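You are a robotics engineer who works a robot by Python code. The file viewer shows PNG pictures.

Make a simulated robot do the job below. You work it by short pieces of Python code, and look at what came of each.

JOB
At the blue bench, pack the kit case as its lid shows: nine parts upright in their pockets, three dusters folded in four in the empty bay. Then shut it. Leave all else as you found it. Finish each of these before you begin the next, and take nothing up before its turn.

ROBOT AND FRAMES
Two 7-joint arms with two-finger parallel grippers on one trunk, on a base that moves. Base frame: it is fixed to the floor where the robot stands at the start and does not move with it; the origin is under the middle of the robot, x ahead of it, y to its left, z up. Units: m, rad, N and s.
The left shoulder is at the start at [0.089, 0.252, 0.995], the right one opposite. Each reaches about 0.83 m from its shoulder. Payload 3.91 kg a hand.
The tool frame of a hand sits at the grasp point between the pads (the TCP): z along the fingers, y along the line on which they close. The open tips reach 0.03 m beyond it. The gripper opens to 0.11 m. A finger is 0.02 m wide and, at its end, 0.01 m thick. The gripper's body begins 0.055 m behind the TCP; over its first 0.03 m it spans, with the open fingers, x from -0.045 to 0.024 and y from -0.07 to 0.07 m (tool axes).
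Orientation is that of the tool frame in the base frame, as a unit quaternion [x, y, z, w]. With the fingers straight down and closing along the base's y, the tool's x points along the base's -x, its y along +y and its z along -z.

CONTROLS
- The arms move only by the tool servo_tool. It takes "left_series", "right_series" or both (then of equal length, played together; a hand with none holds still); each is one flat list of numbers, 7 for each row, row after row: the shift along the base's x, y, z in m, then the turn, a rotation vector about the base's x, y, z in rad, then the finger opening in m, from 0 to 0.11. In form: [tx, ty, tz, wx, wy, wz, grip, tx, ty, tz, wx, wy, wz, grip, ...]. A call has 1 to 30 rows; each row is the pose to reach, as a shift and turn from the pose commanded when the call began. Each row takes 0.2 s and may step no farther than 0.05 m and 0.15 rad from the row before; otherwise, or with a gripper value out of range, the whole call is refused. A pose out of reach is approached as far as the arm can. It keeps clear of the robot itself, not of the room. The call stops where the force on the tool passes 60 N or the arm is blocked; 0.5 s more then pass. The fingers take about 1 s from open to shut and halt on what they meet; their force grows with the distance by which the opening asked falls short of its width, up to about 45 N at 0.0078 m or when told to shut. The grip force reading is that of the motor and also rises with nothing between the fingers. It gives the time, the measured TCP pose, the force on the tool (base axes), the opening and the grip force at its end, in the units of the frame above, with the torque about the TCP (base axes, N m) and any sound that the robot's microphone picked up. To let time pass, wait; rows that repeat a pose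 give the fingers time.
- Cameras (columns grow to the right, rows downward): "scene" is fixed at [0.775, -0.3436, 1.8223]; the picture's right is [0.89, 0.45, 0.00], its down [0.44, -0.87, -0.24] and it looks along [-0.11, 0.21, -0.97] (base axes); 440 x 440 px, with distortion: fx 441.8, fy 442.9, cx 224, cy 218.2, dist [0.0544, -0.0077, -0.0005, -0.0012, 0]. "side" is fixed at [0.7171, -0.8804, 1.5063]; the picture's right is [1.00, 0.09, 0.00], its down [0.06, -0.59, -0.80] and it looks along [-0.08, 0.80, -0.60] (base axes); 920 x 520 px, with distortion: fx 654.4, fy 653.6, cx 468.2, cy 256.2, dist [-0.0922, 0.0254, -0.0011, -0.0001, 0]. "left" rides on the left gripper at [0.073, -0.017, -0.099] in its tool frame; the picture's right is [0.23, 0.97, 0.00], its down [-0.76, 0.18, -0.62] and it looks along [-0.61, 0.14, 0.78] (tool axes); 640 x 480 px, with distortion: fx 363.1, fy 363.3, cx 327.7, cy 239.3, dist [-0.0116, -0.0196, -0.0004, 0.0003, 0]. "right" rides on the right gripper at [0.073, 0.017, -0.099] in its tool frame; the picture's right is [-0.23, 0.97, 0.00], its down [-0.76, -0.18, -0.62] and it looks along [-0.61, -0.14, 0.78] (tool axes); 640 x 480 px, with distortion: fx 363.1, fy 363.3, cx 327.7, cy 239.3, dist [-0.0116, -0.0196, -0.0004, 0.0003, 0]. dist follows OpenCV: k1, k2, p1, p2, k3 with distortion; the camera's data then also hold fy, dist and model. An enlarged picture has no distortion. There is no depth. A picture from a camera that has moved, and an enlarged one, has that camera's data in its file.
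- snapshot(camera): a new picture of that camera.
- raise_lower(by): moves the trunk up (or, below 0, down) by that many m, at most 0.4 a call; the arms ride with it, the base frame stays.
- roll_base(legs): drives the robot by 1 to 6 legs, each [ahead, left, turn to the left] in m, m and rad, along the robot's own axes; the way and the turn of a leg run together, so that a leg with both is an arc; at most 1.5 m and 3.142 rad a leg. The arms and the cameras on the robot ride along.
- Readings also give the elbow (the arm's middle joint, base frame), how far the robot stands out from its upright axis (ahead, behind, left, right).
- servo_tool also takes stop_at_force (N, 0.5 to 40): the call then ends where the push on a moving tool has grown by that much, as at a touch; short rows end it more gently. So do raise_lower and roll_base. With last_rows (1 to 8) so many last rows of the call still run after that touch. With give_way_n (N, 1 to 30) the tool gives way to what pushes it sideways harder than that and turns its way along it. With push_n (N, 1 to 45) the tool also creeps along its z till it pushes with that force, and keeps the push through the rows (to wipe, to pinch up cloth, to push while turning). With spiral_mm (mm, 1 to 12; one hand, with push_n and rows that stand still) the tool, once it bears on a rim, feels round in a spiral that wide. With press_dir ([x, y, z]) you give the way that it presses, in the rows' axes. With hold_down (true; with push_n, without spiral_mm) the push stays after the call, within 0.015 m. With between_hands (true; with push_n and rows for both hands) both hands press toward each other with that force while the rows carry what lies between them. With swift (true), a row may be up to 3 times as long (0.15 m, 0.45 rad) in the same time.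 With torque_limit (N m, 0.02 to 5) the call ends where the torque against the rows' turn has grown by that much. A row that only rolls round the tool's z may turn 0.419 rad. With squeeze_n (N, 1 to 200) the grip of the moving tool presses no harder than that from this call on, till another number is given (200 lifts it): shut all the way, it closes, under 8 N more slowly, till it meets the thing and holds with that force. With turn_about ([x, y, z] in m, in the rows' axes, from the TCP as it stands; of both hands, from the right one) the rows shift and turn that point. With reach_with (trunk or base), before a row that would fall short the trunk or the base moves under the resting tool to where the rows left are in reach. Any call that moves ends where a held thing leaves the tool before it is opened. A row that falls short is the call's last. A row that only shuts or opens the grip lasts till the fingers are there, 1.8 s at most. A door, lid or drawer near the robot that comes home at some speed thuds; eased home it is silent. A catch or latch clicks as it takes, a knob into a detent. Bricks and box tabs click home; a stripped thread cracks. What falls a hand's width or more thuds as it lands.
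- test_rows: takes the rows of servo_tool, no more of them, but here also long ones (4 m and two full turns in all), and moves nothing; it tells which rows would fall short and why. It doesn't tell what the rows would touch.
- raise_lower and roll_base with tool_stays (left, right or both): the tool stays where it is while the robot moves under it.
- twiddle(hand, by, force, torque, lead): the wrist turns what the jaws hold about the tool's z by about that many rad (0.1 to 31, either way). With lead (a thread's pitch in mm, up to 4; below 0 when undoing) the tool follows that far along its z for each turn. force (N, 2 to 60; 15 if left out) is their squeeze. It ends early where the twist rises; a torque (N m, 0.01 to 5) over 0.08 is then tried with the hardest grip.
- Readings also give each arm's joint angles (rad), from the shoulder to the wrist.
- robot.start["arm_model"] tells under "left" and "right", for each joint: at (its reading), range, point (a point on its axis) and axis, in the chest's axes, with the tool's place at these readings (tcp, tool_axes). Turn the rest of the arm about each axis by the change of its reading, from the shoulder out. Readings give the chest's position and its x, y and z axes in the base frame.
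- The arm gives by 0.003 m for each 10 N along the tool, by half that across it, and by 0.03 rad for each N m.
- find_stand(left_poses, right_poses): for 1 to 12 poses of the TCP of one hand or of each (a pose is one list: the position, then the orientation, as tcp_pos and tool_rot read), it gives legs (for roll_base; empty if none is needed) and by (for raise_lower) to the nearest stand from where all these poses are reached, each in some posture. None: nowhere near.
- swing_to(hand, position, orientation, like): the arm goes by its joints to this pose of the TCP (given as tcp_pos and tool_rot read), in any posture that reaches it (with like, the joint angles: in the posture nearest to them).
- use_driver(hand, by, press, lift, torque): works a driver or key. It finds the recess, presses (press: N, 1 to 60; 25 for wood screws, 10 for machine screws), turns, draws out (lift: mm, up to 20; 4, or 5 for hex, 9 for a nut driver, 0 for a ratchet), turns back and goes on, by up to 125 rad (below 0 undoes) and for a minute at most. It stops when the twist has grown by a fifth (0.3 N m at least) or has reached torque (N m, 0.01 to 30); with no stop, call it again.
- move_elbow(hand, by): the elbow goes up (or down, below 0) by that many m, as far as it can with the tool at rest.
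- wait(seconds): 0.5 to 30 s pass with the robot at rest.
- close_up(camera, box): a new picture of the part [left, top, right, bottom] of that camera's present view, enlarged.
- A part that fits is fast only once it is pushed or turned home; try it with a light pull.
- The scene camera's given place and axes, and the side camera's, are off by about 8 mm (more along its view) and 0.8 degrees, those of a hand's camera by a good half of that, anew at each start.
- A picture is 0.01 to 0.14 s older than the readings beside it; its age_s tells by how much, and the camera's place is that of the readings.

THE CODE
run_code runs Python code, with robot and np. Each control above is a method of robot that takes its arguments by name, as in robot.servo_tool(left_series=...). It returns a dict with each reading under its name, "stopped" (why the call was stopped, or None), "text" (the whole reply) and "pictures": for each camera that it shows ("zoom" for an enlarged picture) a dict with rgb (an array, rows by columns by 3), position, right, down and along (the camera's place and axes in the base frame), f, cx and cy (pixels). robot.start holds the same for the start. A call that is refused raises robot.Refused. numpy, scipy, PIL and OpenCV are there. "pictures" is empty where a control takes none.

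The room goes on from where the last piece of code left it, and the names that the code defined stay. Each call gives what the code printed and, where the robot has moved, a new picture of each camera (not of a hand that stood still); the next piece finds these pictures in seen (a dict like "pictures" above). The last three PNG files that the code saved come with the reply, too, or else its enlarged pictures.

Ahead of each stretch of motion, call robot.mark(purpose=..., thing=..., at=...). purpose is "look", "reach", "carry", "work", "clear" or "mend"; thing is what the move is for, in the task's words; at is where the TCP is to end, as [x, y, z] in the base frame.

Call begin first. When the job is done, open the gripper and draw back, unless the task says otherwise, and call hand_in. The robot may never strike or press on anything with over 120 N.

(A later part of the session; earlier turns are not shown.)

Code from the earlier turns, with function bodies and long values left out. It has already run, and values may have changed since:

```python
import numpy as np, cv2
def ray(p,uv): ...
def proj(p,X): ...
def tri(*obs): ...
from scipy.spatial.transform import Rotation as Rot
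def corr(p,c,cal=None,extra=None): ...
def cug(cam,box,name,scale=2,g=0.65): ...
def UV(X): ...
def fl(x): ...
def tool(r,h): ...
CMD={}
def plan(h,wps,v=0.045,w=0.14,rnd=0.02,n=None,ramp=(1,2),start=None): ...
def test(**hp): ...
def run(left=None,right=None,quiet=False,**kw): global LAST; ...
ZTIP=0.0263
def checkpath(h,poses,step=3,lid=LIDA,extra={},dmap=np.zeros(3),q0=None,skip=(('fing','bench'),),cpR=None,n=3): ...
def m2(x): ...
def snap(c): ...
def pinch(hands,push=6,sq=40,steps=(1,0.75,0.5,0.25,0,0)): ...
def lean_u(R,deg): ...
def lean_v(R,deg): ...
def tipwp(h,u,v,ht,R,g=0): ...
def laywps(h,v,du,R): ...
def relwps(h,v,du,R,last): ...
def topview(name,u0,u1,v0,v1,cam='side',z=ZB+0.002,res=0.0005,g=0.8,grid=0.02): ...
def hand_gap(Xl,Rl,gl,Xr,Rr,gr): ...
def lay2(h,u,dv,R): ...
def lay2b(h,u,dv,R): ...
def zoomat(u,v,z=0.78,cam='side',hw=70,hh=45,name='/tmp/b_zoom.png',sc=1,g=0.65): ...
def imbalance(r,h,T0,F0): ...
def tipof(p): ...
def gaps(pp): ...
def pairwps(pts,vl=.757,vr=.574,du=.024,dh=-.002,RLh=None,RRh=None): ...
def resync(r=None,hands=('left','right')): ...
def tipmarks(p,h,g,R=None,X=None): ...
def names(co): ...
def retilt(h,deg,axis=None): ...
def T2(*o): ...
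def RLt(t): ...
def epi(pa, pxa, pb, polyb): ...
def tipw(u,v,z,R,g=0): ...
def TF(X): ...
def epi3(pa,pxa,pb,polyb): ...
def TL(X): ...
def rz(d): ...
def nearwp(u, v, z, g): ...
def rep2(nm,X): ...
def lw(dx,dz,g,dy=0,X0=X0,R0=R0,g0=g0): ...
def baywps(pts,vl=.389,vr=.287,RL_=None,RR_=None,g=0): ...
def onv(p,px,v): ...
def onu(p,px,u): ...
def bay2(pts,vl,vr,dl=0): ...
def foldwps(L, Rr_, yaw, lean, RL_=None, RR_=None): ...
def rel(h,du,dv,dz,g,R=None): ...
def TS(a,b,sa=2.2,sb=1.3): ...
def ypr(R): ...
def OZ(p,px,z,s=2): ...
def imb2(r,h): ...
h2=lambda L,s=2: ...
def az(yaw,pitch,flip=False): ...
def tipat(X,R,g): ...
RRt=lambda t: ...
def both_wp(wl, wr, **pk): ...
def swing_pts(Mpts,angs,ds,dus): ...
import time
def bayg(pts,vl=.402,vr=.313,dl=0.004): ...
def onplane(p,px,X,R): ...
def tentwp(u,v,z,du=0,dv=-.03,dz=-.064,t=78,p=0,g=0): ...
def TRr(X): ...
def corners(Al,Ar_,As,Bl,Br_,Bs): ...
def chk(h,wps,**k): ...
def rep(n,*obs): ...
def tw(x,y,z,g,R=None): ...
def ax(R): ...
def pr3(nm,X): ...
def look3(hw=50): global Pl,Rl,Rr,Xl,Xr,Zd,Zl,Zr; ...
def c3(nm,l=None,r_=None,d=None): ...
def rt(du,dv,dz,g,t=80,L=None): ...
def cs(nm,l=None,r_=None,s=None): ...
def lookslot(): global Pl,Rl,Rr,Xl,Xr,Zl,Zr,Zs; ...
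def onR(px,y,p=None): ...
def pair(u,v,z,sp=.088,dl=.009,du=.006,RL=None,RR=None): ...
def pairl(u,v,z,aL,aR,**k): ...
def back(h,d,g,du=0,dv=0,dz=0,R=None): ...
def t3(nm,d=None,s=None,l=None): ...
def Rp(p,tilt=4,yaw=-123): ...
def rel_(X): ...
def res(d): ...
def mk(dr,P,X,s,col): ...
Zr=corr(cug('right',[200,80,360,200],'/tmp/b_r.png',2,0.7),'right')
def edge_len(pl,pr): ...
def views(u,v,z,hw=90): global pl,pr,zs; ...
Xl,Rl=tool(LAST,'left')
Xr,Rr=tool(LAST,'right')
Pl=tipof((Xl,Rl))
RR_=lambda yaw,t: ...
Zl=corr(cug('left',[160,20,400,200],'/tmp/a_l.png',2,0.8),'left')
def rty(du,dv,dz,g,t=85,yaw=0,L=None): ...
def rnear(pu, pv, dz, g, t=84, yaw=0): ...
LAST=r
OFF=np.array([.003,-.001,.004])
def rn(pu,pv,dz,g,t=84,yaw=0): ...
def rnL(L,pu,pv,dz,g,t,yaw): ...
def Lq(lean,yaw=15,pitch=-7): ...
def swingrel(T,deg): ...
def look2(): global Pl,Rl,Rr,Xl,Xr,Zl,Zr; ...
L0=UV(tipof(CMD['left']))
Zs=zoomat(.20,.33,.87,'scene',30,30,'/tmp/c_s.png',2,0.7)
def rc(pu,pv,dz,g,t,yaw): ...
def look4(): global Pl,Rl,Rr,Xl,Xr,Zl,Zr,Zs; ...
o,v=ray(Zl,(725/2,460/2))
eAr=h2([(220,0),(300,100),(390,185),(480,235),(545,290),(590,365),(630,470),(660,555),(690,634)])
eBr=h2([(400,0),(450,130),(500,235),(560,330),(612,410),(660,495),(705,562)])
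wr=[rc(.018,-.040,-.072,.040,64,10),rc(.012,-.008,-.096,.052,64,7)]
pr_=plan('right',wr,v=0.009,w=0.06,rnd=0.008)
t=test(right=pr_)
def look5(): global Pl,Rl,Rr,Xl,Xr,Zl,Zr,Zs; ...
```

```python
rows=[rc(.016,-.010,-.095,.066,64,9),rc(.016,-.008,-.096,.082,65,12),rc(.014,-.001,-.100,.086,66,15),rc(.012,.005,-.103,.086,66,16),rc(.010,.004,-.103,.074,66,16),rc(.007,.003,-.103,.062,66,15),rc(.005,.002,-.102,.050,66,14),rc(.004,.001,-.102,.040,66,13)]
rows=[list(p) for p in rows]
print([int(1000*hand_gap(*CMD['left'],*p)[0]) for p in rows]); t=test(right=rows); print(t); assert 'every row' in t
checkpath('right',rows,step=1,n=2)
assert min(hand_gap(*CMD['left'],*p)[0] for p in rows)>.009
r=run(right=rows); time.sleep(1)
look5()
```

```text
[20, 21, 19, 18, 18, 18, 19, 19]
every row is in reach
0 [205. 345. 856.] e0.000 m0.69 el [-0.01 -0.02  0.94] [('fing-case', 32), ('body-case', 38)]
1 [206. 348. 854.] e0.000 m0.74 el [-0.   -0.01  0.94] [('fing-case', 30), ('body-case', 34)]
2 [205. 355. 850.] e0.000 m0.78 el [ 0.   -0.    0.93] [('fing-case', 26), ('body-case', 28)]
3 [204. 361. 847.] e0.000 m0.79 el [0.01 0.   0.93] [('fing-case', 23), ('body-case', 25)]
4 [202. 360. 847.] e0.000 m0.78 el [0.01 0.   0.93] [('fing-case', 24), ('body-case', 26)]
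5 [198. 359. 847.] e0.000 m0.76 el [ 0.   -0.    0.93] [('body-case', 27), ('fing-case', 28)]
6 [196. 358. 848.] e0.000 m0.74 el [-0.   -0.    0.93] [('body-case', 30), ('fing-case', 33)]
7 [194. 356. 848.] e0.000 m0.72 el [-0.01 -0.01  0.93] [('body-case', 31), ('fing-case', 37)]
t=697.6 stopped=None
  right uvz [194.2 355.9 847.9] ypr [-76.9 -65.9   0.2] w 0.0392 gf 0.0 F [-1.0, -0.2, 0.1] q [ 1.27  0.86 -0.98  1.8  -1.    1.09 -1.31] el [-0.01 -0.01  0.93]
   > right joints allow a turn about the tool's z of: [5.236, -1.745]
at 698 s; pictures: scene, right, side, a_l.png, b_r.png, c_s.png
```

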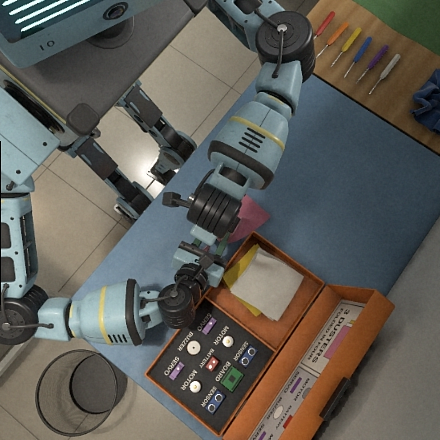

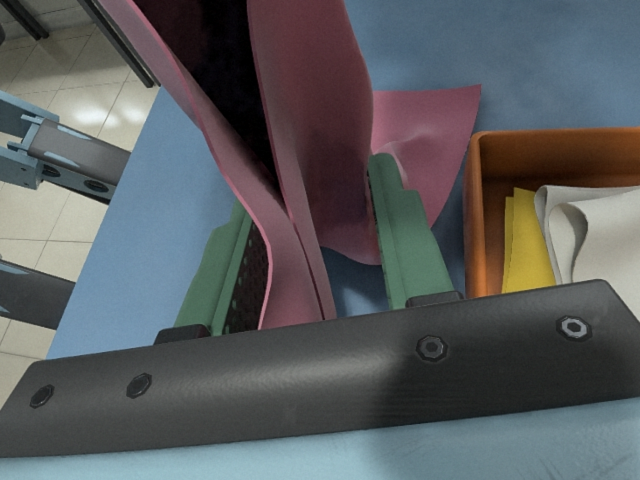

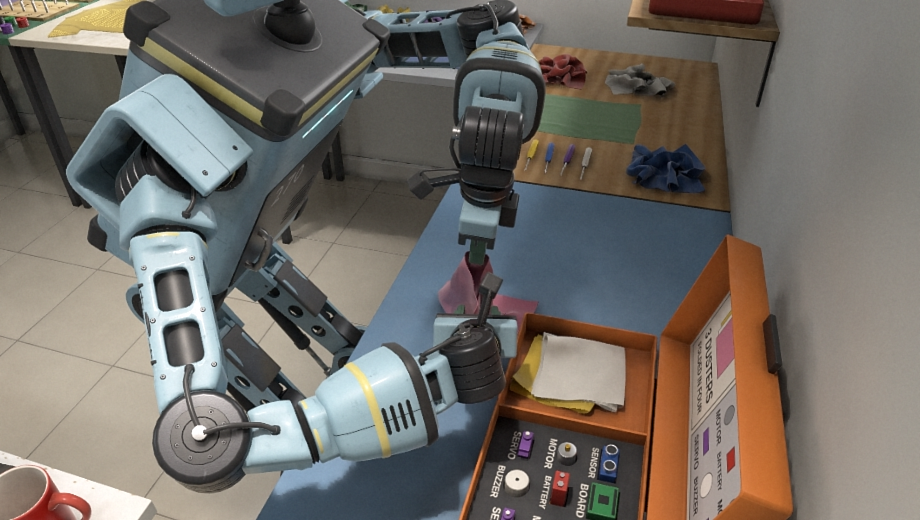

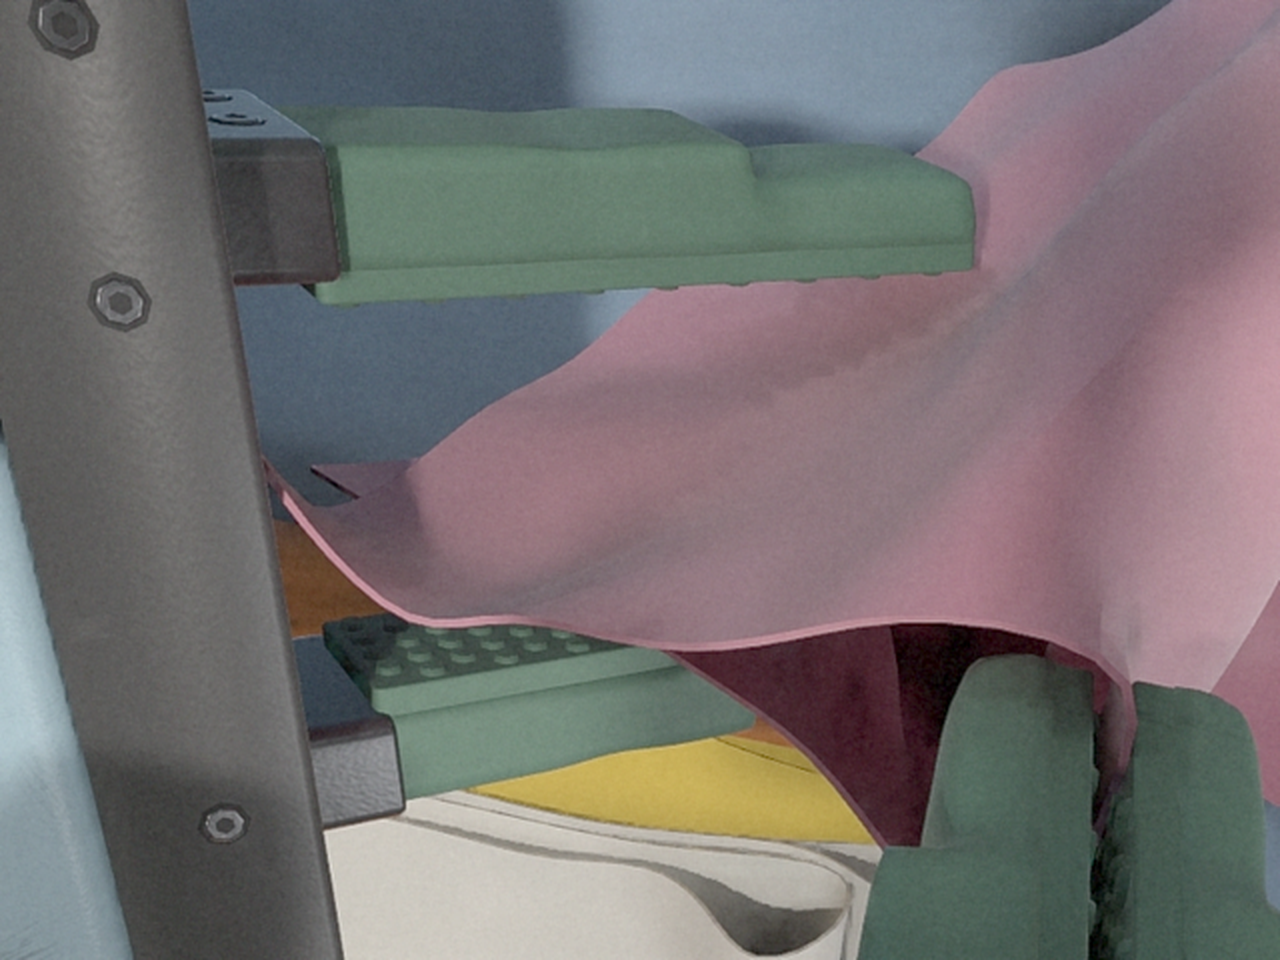

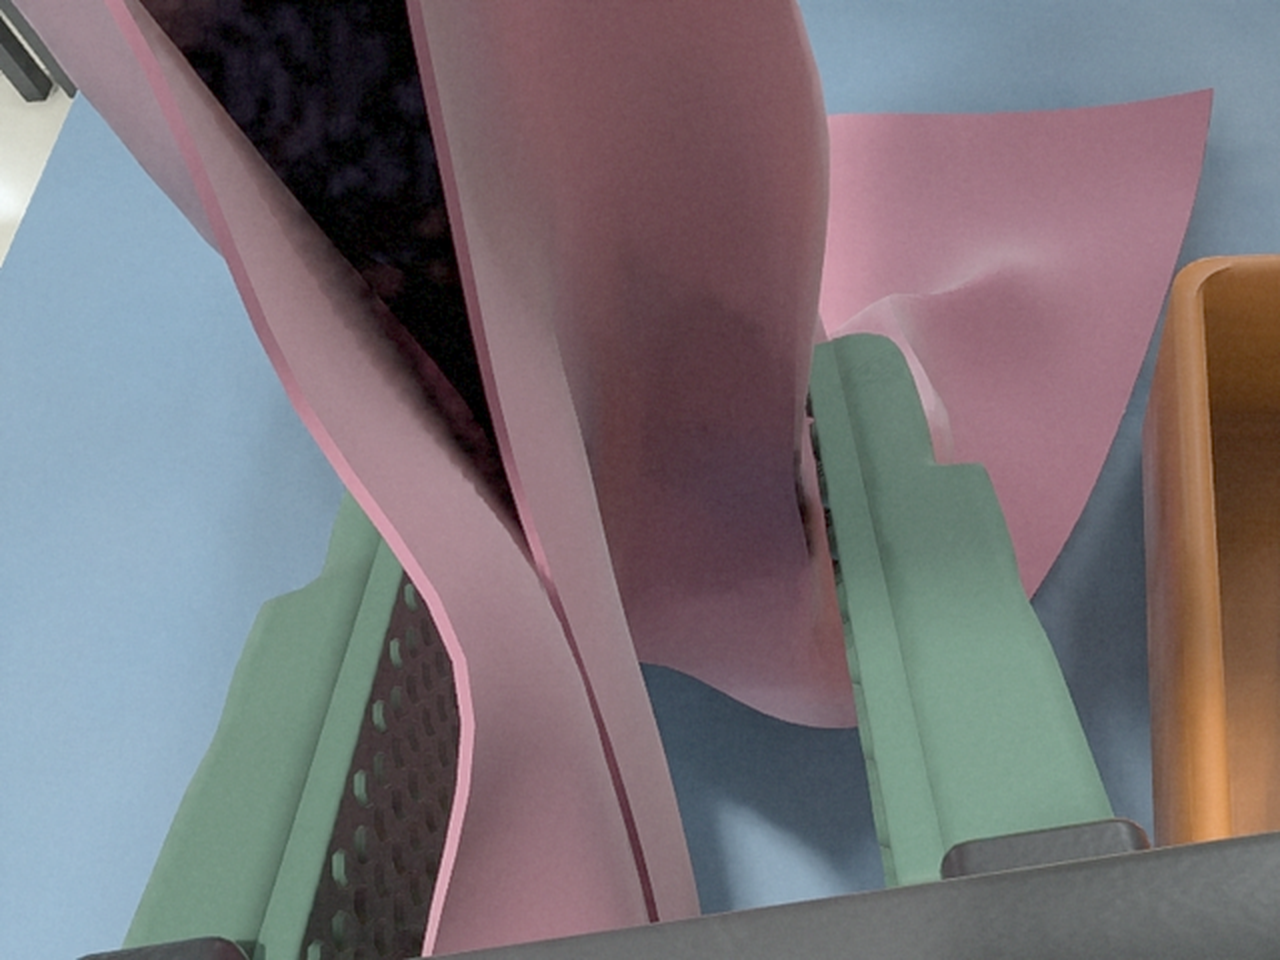

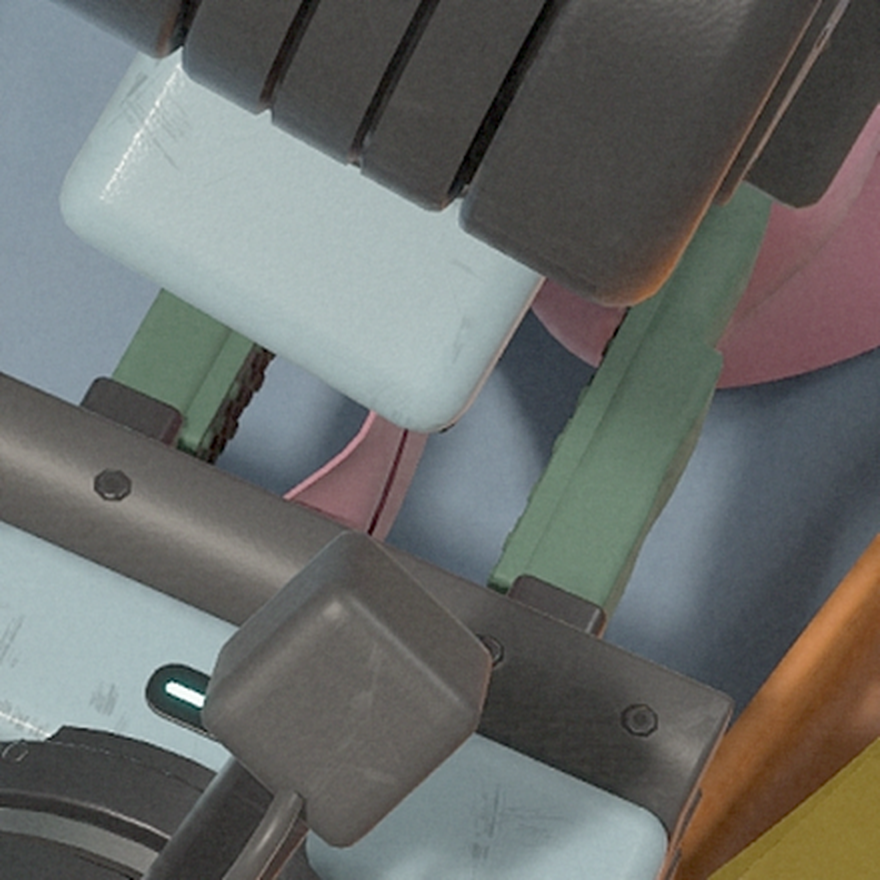

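```python
eAr=h2([(125,0),(175,125),(230,250),(290,380),(350,490),(430,600),(462,665),(467,730),(455,830),(428,955)])
for p in h2([(900,625),(780,640),(680,648),(590,632),(520,620),(440,624),(380,600)]):
    X=epi3(Zl,p,Zr,eAr); pr3('eA %s %s'%(np.round(proj(Zr,[X])[0]*2),TRr(X)),X)
eBr=h2([(412,0),(435,130),(460,250),(500,450),(550,590),(590,680),(625,790),(655,920)])
for p in h2([(880,845),(830,780),(760,710),(680,655)]):
    X=epi3(Zl,p,Zr,eBr); pr3('eB %s %s'%(np.round(proj(Zr,[X])[0]*2),TRr(X)),X)
for nm,px in (('B',(312,467)),('B2',(358,498)),('A',(262,460))):
    o,v=ray(Zl,(px[0]/2,px[1]/2))
    for z in (-.05,-.06,-.07,-.08):
        s=(Pl[2]+z-o[2])/v[2]; X=o+s*v; pr3(nm+' ray %s %s %s'%(TRr(X),np.round(proj(Zr,[X])[0]*2),np.round(proj(Zs,[X])[0]*2)),X)
```

```text
eA [152. -50.] [ 63.  -12.4 -17.2] [ -2. -16. -23.] 28
eA [133. -13.] [ 62.6 -10.2 -27.1] [  2. -25. -19.] 31
eA [163.  96.] [ 58.5  -8.2 -34. ] [  6. -32. -20.] 38
eA [251. 297.] [ 49.3  -6.5 -38.3] [  9. -39. -27.] 48
eA [334. 463.] [ 40.8  -4.7 -41.5] [ 12. -45. -33.] 57
eA [449. 639.] [ 31.2  -1.1 -45.9] [ 17. -52. -40.] 68
eA [463. 762.] [ 25.3  -1.7 -49.5] [ 18. -58. -44.] 75
eB [ 468. -110.] [ 61.9   7.  -19.6] [ 17. -15. -23.] 32
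eB [437. -43.] [ 59.4   4.5 -21.2] [ 15. -18. -24.] 34
eB [428.  93.] [ 53.2   2.1 -23.7] [ 14. -23. -29.] 39
eB [472. 308.] [ 41.4   1.1 -26.4] [ 15. -30. -39.] 51
B ray [ 17.5 -12.3 -52. ] [330. 914.] [274. 492.] [  9. -65. -50.] 83
B ray [  7.6  -8.8 -49.7] [449. 974.] [297. 532.] [ 13. -67. -60.] 91
B ray [ -2.3  -5.2 -47.4] [ 549. 1024.] [320. 572.] [ 17. -68. -70.] 99
B ray [-12.2  -1.7 -45. ] [ 634. 1067.] [342. 611.] [ 21. -69. -80.] 107
B2 ray [ 19.   -9.4 -48.7] [377. 847.] [308. 475.] [ 11. -61. -50.] 80
B2 ray [  9.2  -5.7 -46.1] [493. 908.] [333. 514.] [ 15. -62. -60.] 88
B2 ray [ -0.6  -2.  -43.6] [589. 960.] [357. 553.] [ 19. -63. -70.] 96
B2 ray [-10.5   1.7 -41.1] [ 672. 1003.] [381. 591.] [ 23. -64. -80.] 105
A ray [ 15.8 -12.8 -55.9] [319. 988.] [256. 521.] [  9. -70. -50.] 86
A ray [  5.8  -9.3 -53.8] [ 442. 1047.] [278. 563.] [ 13. -71. -60.] 94
A ray [ -4.2  -5.8 -51.7] [ 544. 1096.] [300. 604.] [ 17. -72. -70.] 102
A ray [-14.3  -2.2 -49.6] [ 631. 1137.] [322. 644.] [ 21. -74. -80.] 111
at 698 s; pictures: none, as the robot has not moved
```

```python
rows=[rc(.011,.000,-.102,.052,66,13),rc(.016,-.008,-.097,.058,65,14),rc(.021,-.014,-.093,.052,65,15),rc(.026,-.016,-.091,.044,65,17),rc(.031,-.016,-.090,.037,65,19),rc(.035,-.016,-.089,.031,65,21),rc(.038,-.016,-.088,.027,65,22)]
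rows=[list(p) for p in rows]
print([int(1000*hand_gap(*CMD['left'],*p)[0]) for p in rows]); t=test(right=rows); print(t); assert 'every row' in t
checkpath('right',rows,step=3,n=2)
r=run(right=rows); time.sleep(1)
look5()
```

```text
[20, 21, 26, 29, 33, 37, 40]
every row is in reach
0 [201. 355. 848.] e0.000 m0.75 el [-0.   -0.    0.93] [('body-case', 28), ('fing-case', 29)]
3 [218. 340. 859.] e0.000 m0.76 el [0.01 0.   0.94] [('fing-case', 36), ('body-case', 38)]
6 [232. 341. 862.] e0.000 m0.64 el [0.03 0.02 0.94] [('fing-case', 38), ('body-case', 41)]
t=699.6 stopped=None
  right uvz [231.9 340.3 862.1] ypr [-67.7 -65.3   0.1] w 0.0269 gf 0.1 F [-1.3, -0.3, 0.3] q [ 1.4   0.75 -0.98  1.54 -0.95  1.37 -1.42] el [0.03 0.02 0.94]
   > right joints allow a turn about the tool's z of: [5.236, -1.745]
at 700 s; pictures: scene, right, side, a_l.png, b_r.png, c_s.png
```

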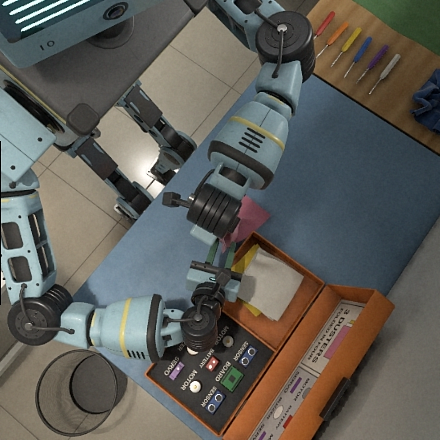

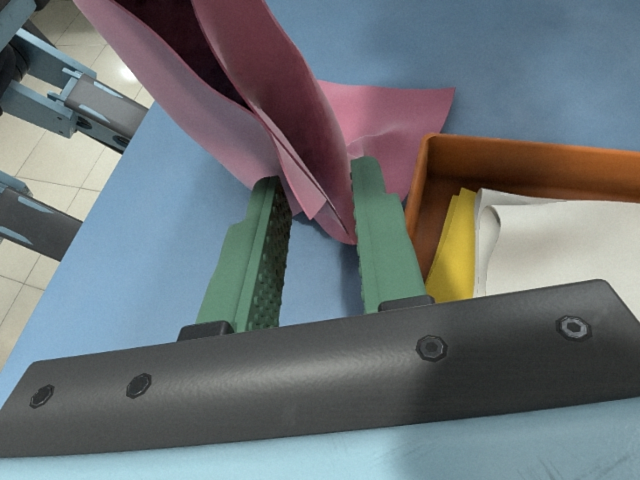

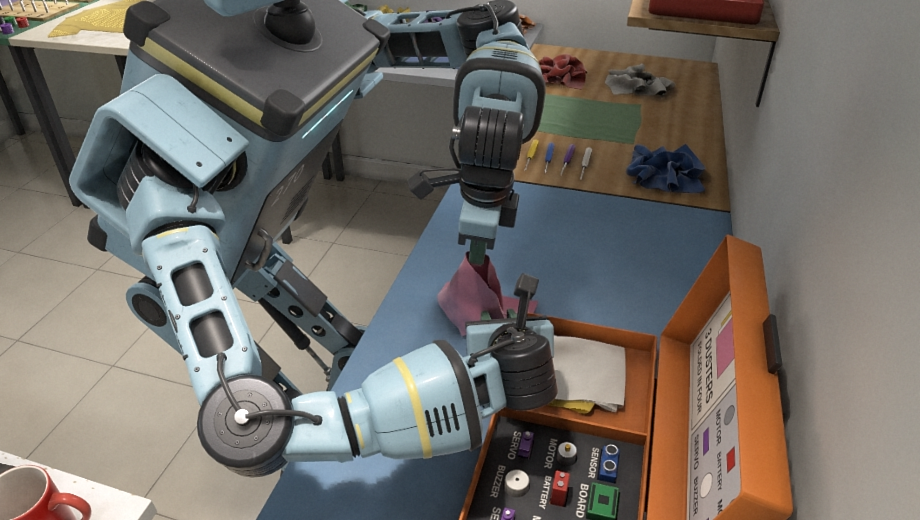

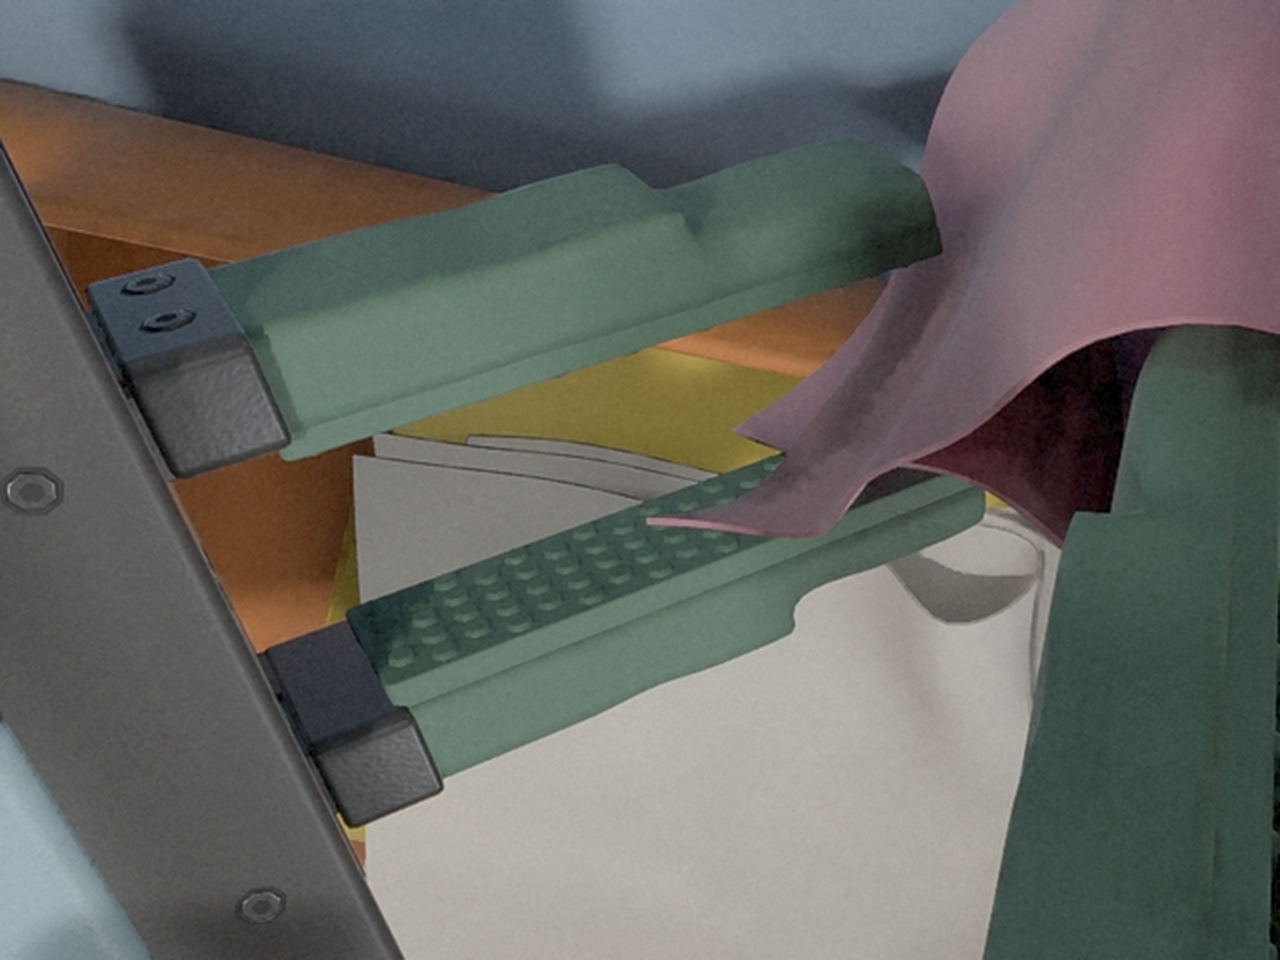

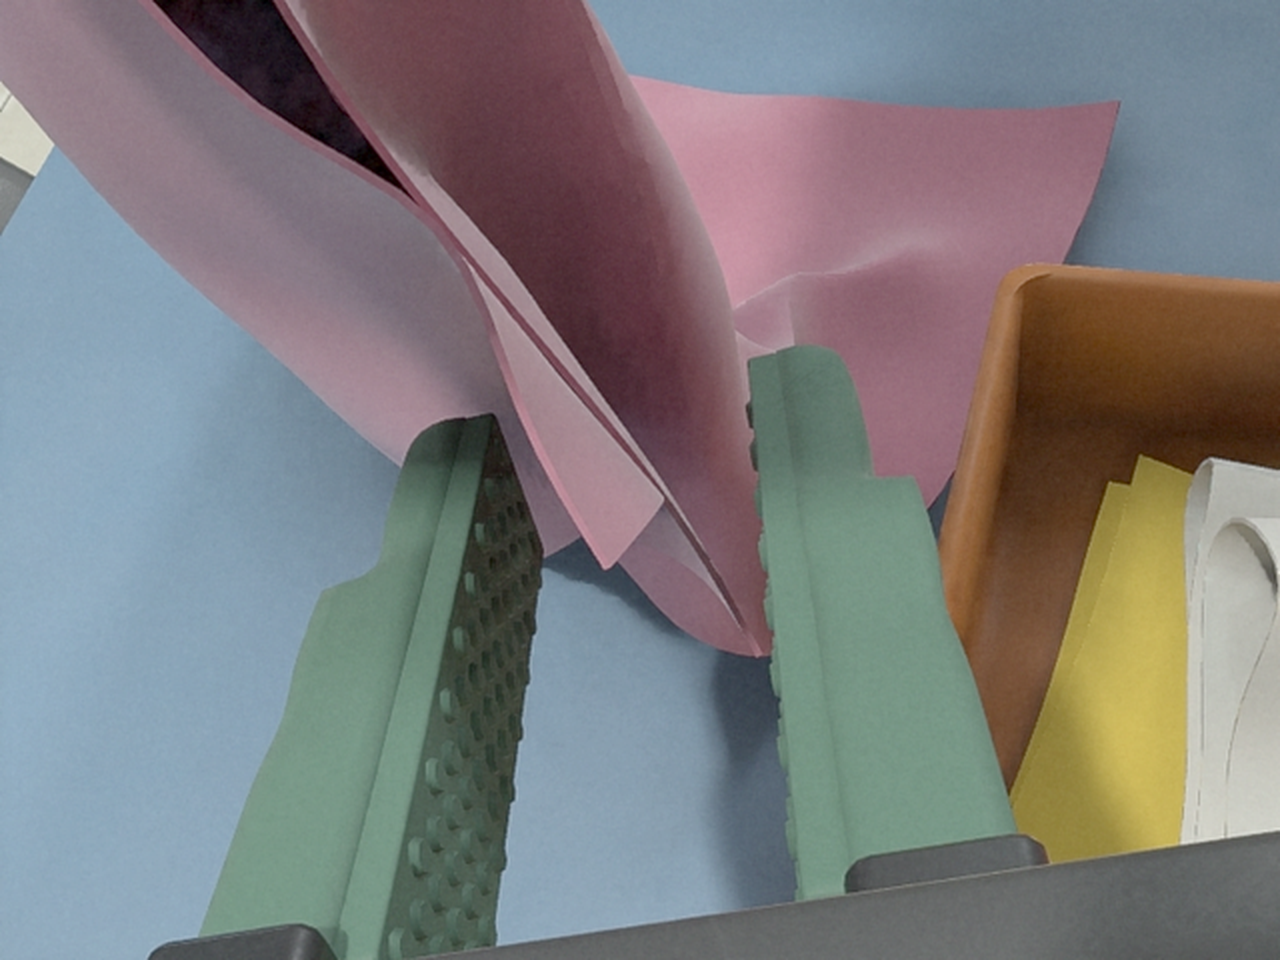

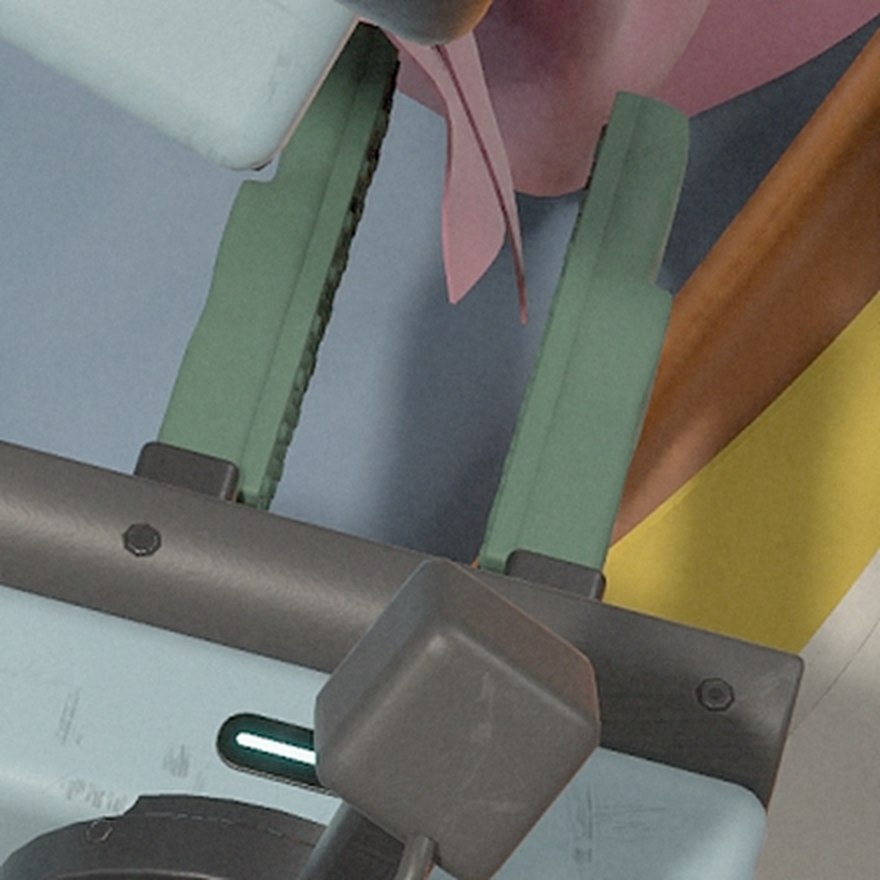

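```python
A=cs('A',(648,521),(608,568),(452,302)); B=cs('B',(736,432),(757,655),(525,323))
eAr=h2([(160,0),(260,105),(340,155),(420,210),(465,270),(500,370),(545,460),(608,568)])
for p in h2([(1130,328),(1050,370),(980,425),(900,465),(850,505),(800,535),(720,525)]):
    X=epi3(Zl,p,Zr,eAr); pr3('eA %s %s'%(np.round(proj(Zr,[X])[0]*2),TRr(X)),X)
eBr=h2([(275,0),(340,100),(410,195),(470,265),(570,380),(663,497),(757,655)])
for p in h2([(1060,540),(1010,500),(960,478),(915,465)]):
    X=epi3(Zl,p,Zr,eBr); pr3('eB %s %s'%(np.round(proj(Zr,[X])[0]*2),TRr(X)),X)
```

```text
A rel left tip [ 52. -46. -56.] 89 in right [ 12.6  -0.9 -13.7] [0.0015, 0.0019, 0.0024]
B rel left tip [ 57. -37. -90.] 112 in right [-15.6   7.2   5.8] [0.0012, 0.002, 0.0022]
eA [167. -13.] [ 56.1 -29.3  23.9] [  6.  -8. -32.] 34
eA [160.  -1.] [ 56.4 -26.8  15.4] [ 11. -14. -28.] 33
eA [188.  31.] [ 54.8 -22.7   8.2] [ 17. -19. -27.] 37
eA [459. 263.] [31.9 -8.2  8. ] [ 34. -23. -47.] 63
eA [469. 282.] [32.6 -6.2  1.3] [ 38. -28. -44.] 65
eA [479. 313.] [32.2 -4.6 -4.6] [ 42. -32. -42.] 67
eA [547. 464.] [20.4 -2.2 -9.5] [ 48. -40. -51.] 80
eB [297. -45.] [ 57.4 -13.1  11. ] [ 25. -12. -25.] 38
eB [279.  -8.] [ 55.6 -15.    9.1] [ 24. -15. -26.] 39
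eB [341. 102.] [ 46.9 -13.2   8.4] [ 27. -19. -34.] 47
eB [446. 238.] [34.  -8.8  8.9] [ 33. -22. -46.] 61
at 700 s; pictures: none, as the robot has not moved
```

```python
wr=[rc(.020,-.022,-.088,.044,65,12),rc(.017,-.055,-.076,.036,66,8),rc(.020,-.086,-.074,.024,68,6)]
pr_=plan('right',wr,v=0.012,w=0.08,rnd=0.008)
print(len(pr_),[int(1000*hand_gap(*CMD['left'],*p)[0]) for p in pr_]); t=test(right=pr_); print(t); assert 'every row' in t
checkpath('right',pr_,step=30)
robot.mark(purpose='reach',thing='far corner of the pink duster',at=fl(pr_[-1][0]))
r=run(right=pr_); time.sleep(1.5)
def look6(c=(-0.005,0,0.04),hw=70):
    global Xl,Rl,Xr,Rr,Zl,Zr,Zs,Pl
    Xl,Rl=tool(LAST,'left'); Xr,Rr=tool(LAST,'right'); Pl=tipof((Xl,Rl)); X=Xr+Rr.apply(c)
    for cam,nm,k in (('left','/tmp/a_l.png',1.2),('right','/tmp/b_r.png',1.3)):
        q=proj(snap(cam),[X])[0]; w=hw*k; b=[max(q[0]-w,0),max(q[1]-.75*w,0)]
        Z=corr(cug(cam,fl([b[0],b[1],b[0]+2*w,b[1]+1.5*w]),nm,2,0.7),cam)
        if cam=='left': Zl=Z
        else: Zr=Z
    Zs=zoomat(*UV(X),'scene',20,20,'/tmp/c_s.png',2,0.7)
look6()
```

```text
9 [34, 30, 35, 44, 53, 65, 77, 87, 92]
every row is in reach
0 [225. 339. 862.] e0.000 m0.71 el [0.02 0.01 0.94] [('fing-case', 38), ('body-case', 41), ('body-bench', 78)]
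8 [208. 269. 875.] e0.000 m0.74 el [-0.05 -0.05  0.96] [('body-case', 52), ('fing-case', 56), ('body-bench', 87)]
t=702.2 stopped=None
  right uvz [207.7 267.6 875.2] ypr [-84.3 -67.9  -0.5] w 0.0255 gf 0.0 F [-1.0, 0.1, 0.0] q [ 1.21  1.06 -0.87  1.77 -0.82  1.14 -1.41] el [-0.05 -0.05  0.97]
   > right joints allow a turn about the tool's z of: [5.061, -1.745]
at 702 s; pictures: scene, right, side, a_l.png, b_r.png, c_s.png
```

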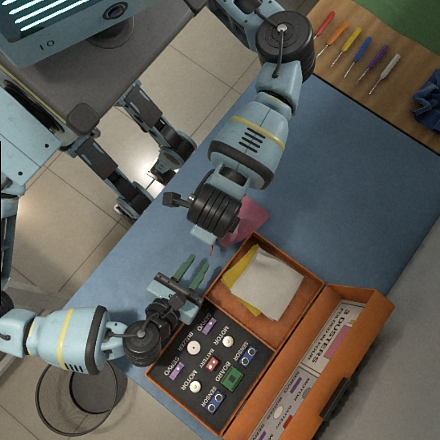

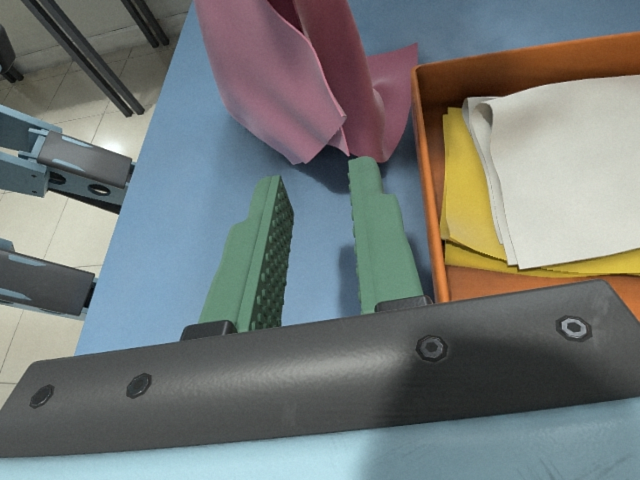

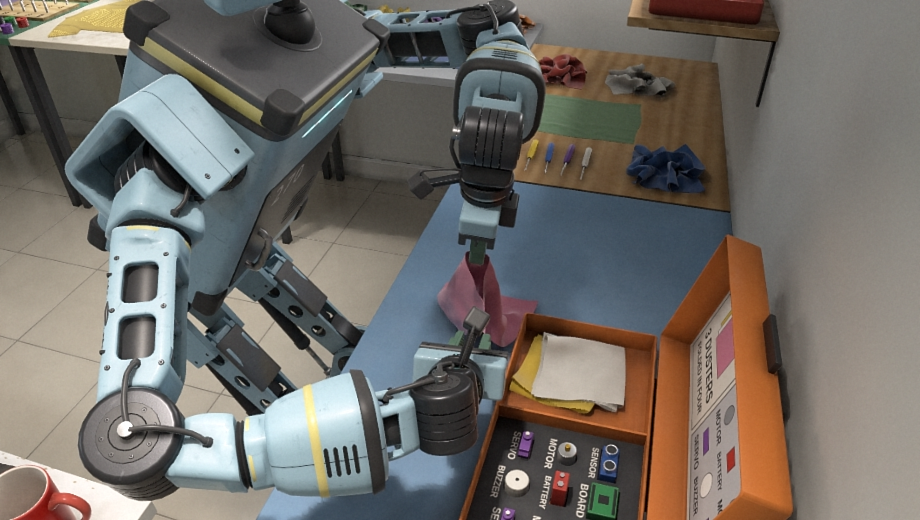

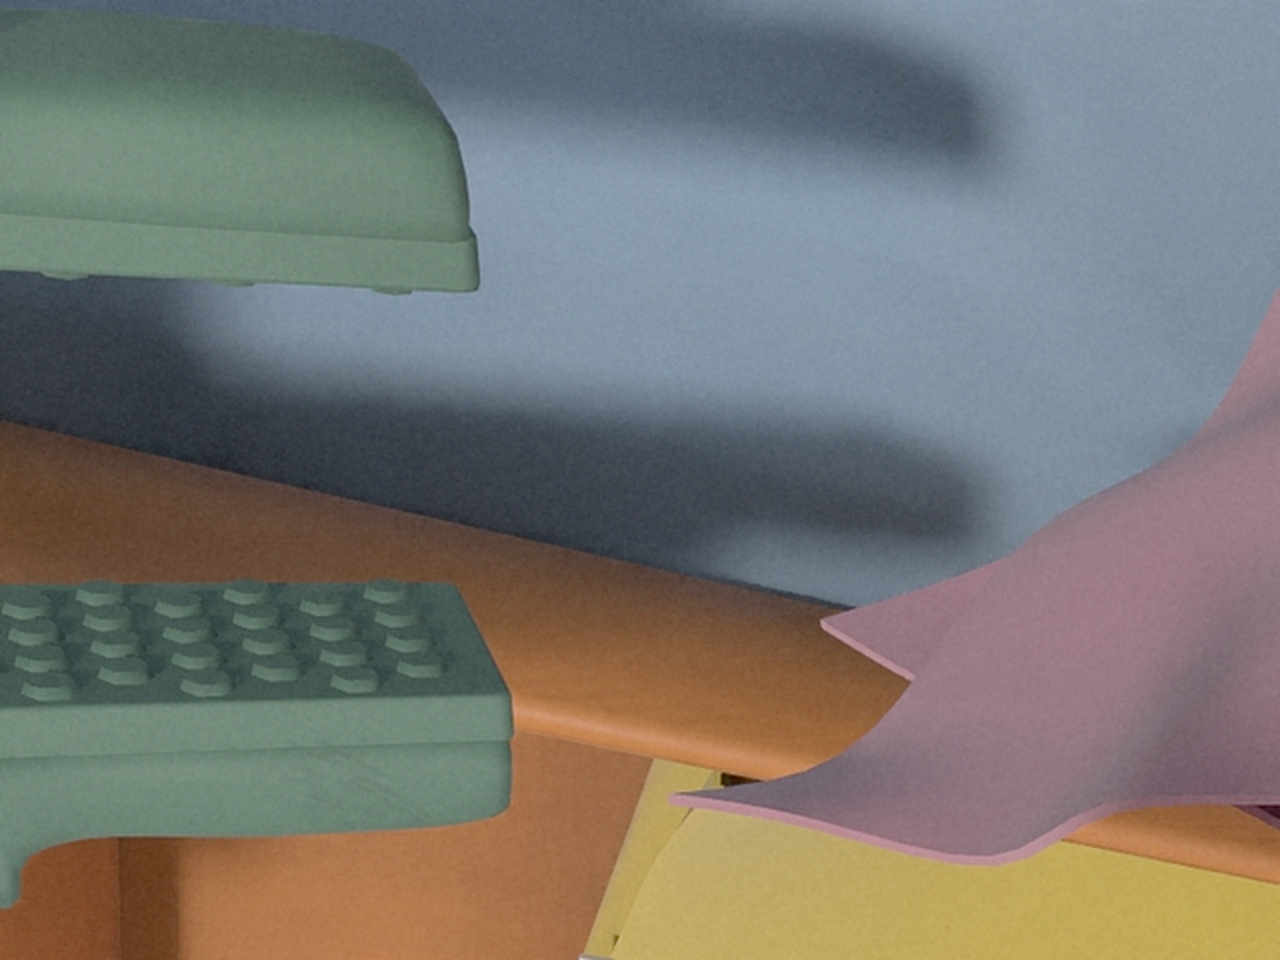

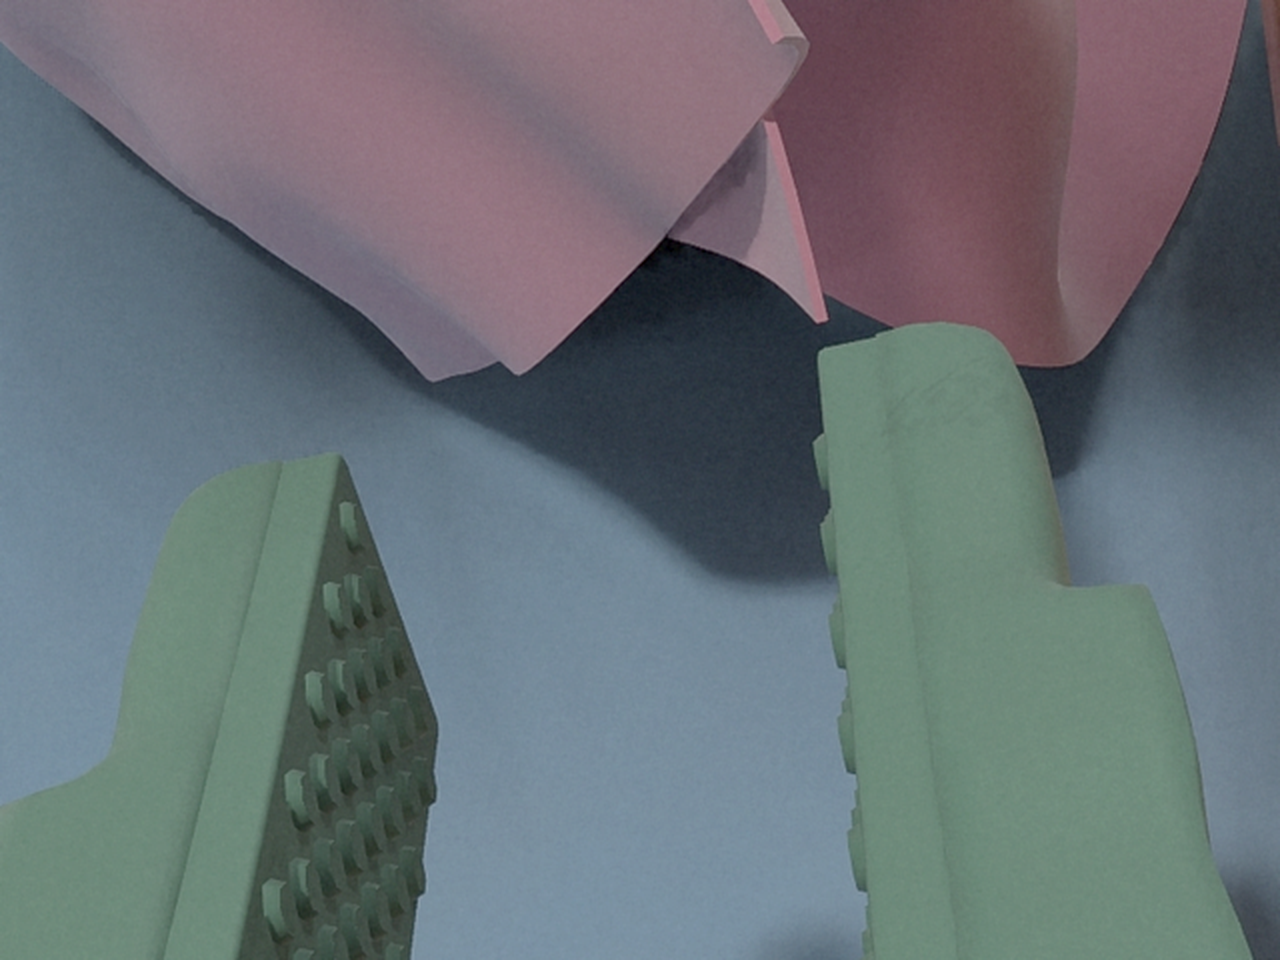

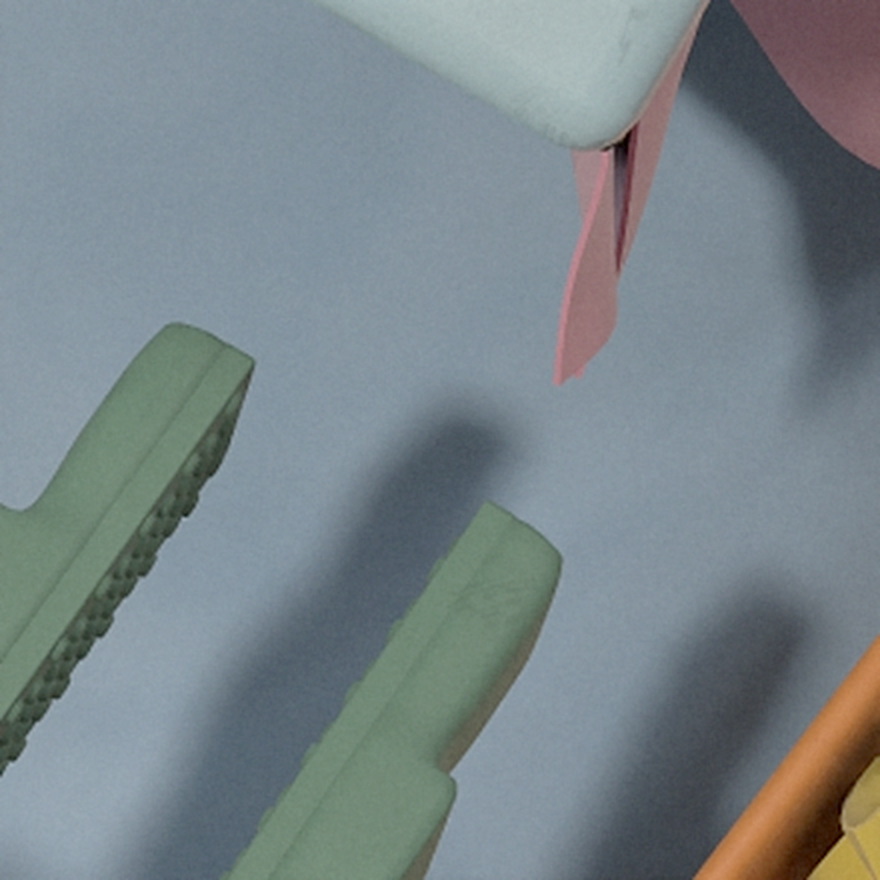

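```python
A=cs('A',(670,798),(775,41),(557,384)); B=cs('B',(821,624),(822,321),(581,376))
A=cs('A lr',(670,798),(775,41),None); B=cs('B lr',(821,624),(822,321),None)
cs('cross',(912,680),(768,121),None)
pr3('near top corner',tri((Zl,(479/2,289/2)),(Zr,(340/2,455/2)))[0]); print(TRr(tri((Zl,(479/2,289/2)),(Zr,(340/2,455/2)))[0]))
print(TRr(tri((Zl,(511/2,694/2)),(Zr,(820/2,350/2)))[0]))
sA=h2([(785,38),(807,42),(795,80),(765,120),(670,232),(600,305),(520,373),(430,378)])
for p in h2([(760,780),(840,755),(912,680),(960,610),(1010,555),(1090,497)]):
    X=epi3(Zl,p,Zr,sA); pr3('sideA %s %s'%(np.round(proj(Zr,[X])[0]*2),TRr(X)),X)
sB=h2([(822,321),(780,283),(730,255),(672,237)])
for p in h2([(870,606),(920,588),(975,570)]):
    X=epi3(Zl,p,Zr,sB); pr3('sideB %s %s'%(np.round(proj(Zr,[X])[0]*2),TRr(X)),X)
```

```text
A rel left tip [ 33. -69. -53.] 93 in right [21.8 11.7 36. ] [0.0014, 0.0023, 0.0021]
B rel left tip [ 30. -64. -82.] 108 in right [-2.5 10.2 51.8] [0.0015, 0.0023, 0.0021]
A lr rel left tip [ 34. -70. -54.] 94 in right [21.  12.8 35.4] [0.0015, 0.0015]
B lr rel left tip [ 32. -64. -82.] 109 in right [-3.3 11.2 51.3] [0.0015, 0.0015]
cross rel left tip [ 30. -57. -72.] 96 in right [ 9.2 10.2 54.4] [0.0016, 0.0016]
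near top corner [  7. -85. -65.] 107
[  5.9 -15.7  28.8]
[ 6.  12.  28.8]
sideA [773. 109.] [15.7 12.8 41.8] [ 33. -66. -61.] 96
sideA [772. 111.] [13.2 12.4 47.7] [ 32. -61. -66.] 96
sideA [732. 158.] [ 8.3  9.  54. ] [ 29. -58. -73.] 97
sideA [694. 204.] [ 4.   5.5 58.7] [ 25. -56. -78.] 99
sideA [667. 235.] [ 0.2  2.7 63.4] [ 22. -53. -84.] 101
sideA [644. 259.] [-4.5 -0.2 70.9] [ 18. -48. -91.] 104
sideB [683. 241.] [ 4.5  4.9 52.2] [ 25. -61. -75.] 100
sideB [678. 240.] [ 2.9  4.2 56.1] [ 24. -58. -78.] 101
sideB [676. 239.] [ 1.   3.6 60.6] [ 23. -55. -82.] 101
at 702 s; pictures: none, as the robot has not moved
```

```python
Rn=Rot.from_euler('z',np.radians(24))*RRt(51)
PT=Xr+Rr.apply([.005,.0095,.057]); Xt=PT-Rn.apply([.010,0,ZTIP])
wr=[(Xt-Rn.apply([0,0,.018]),Rn,.016),(Xt,Rn,.014)]
pr_=plan('right',wr,v=0.009,w=0.08,rnd=0.006)
print(len(pr_),[int(1000*hand_gap(*CMD['left'],*p)[0]) for p in pr_],np.round((UV(tipof(pr_[-1]))-L0)*1000)); t=test(right=pr_); print(t); assert 'every row' in t
checkpath('right',pr_,step=30)
assert min(hand_gap(*CMD['left'],*p)[0] for p in pr_)>.012
r=run(right=pr_); time.sleep(1)
look6((0.008,0,0.02),50)
```

```text
9 [85, 76, 67, 57, 47, 38, 31, 27, 25] [ 32. -63. -85.]
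every row is in reach
0 [210. 271. 876.] e0.000 m0.75 el [-0.04 -0.05  0.97] [('body-case', 54), ('fing-case', 55), ('body-bench', 89)]
8 [222. 299. 867.] e0.000 m0.58 el [ 0.02 -0.01  0.97] [('fing-case', 42), ('body-case', 64), ('body-bench', 101)]
t=704.2 stopped=None
  right uvz [222.4 297.9 866.8] ypr [-65.8 -51.   -0. ] w 0.0147 gf 0.1 F [-1.0, -0.2, 0.2] q [ 1.47  0.86 -1.01  1.66 -1.1   1.44 -1.34] el [ 0.02 -0.01  0.97]
   > right joints allow a turn about the tool's z of: [5.061, -1.745]
at 704 s; pictures: scene, right, side, a_l.png, b_r.png, c_s.png
```

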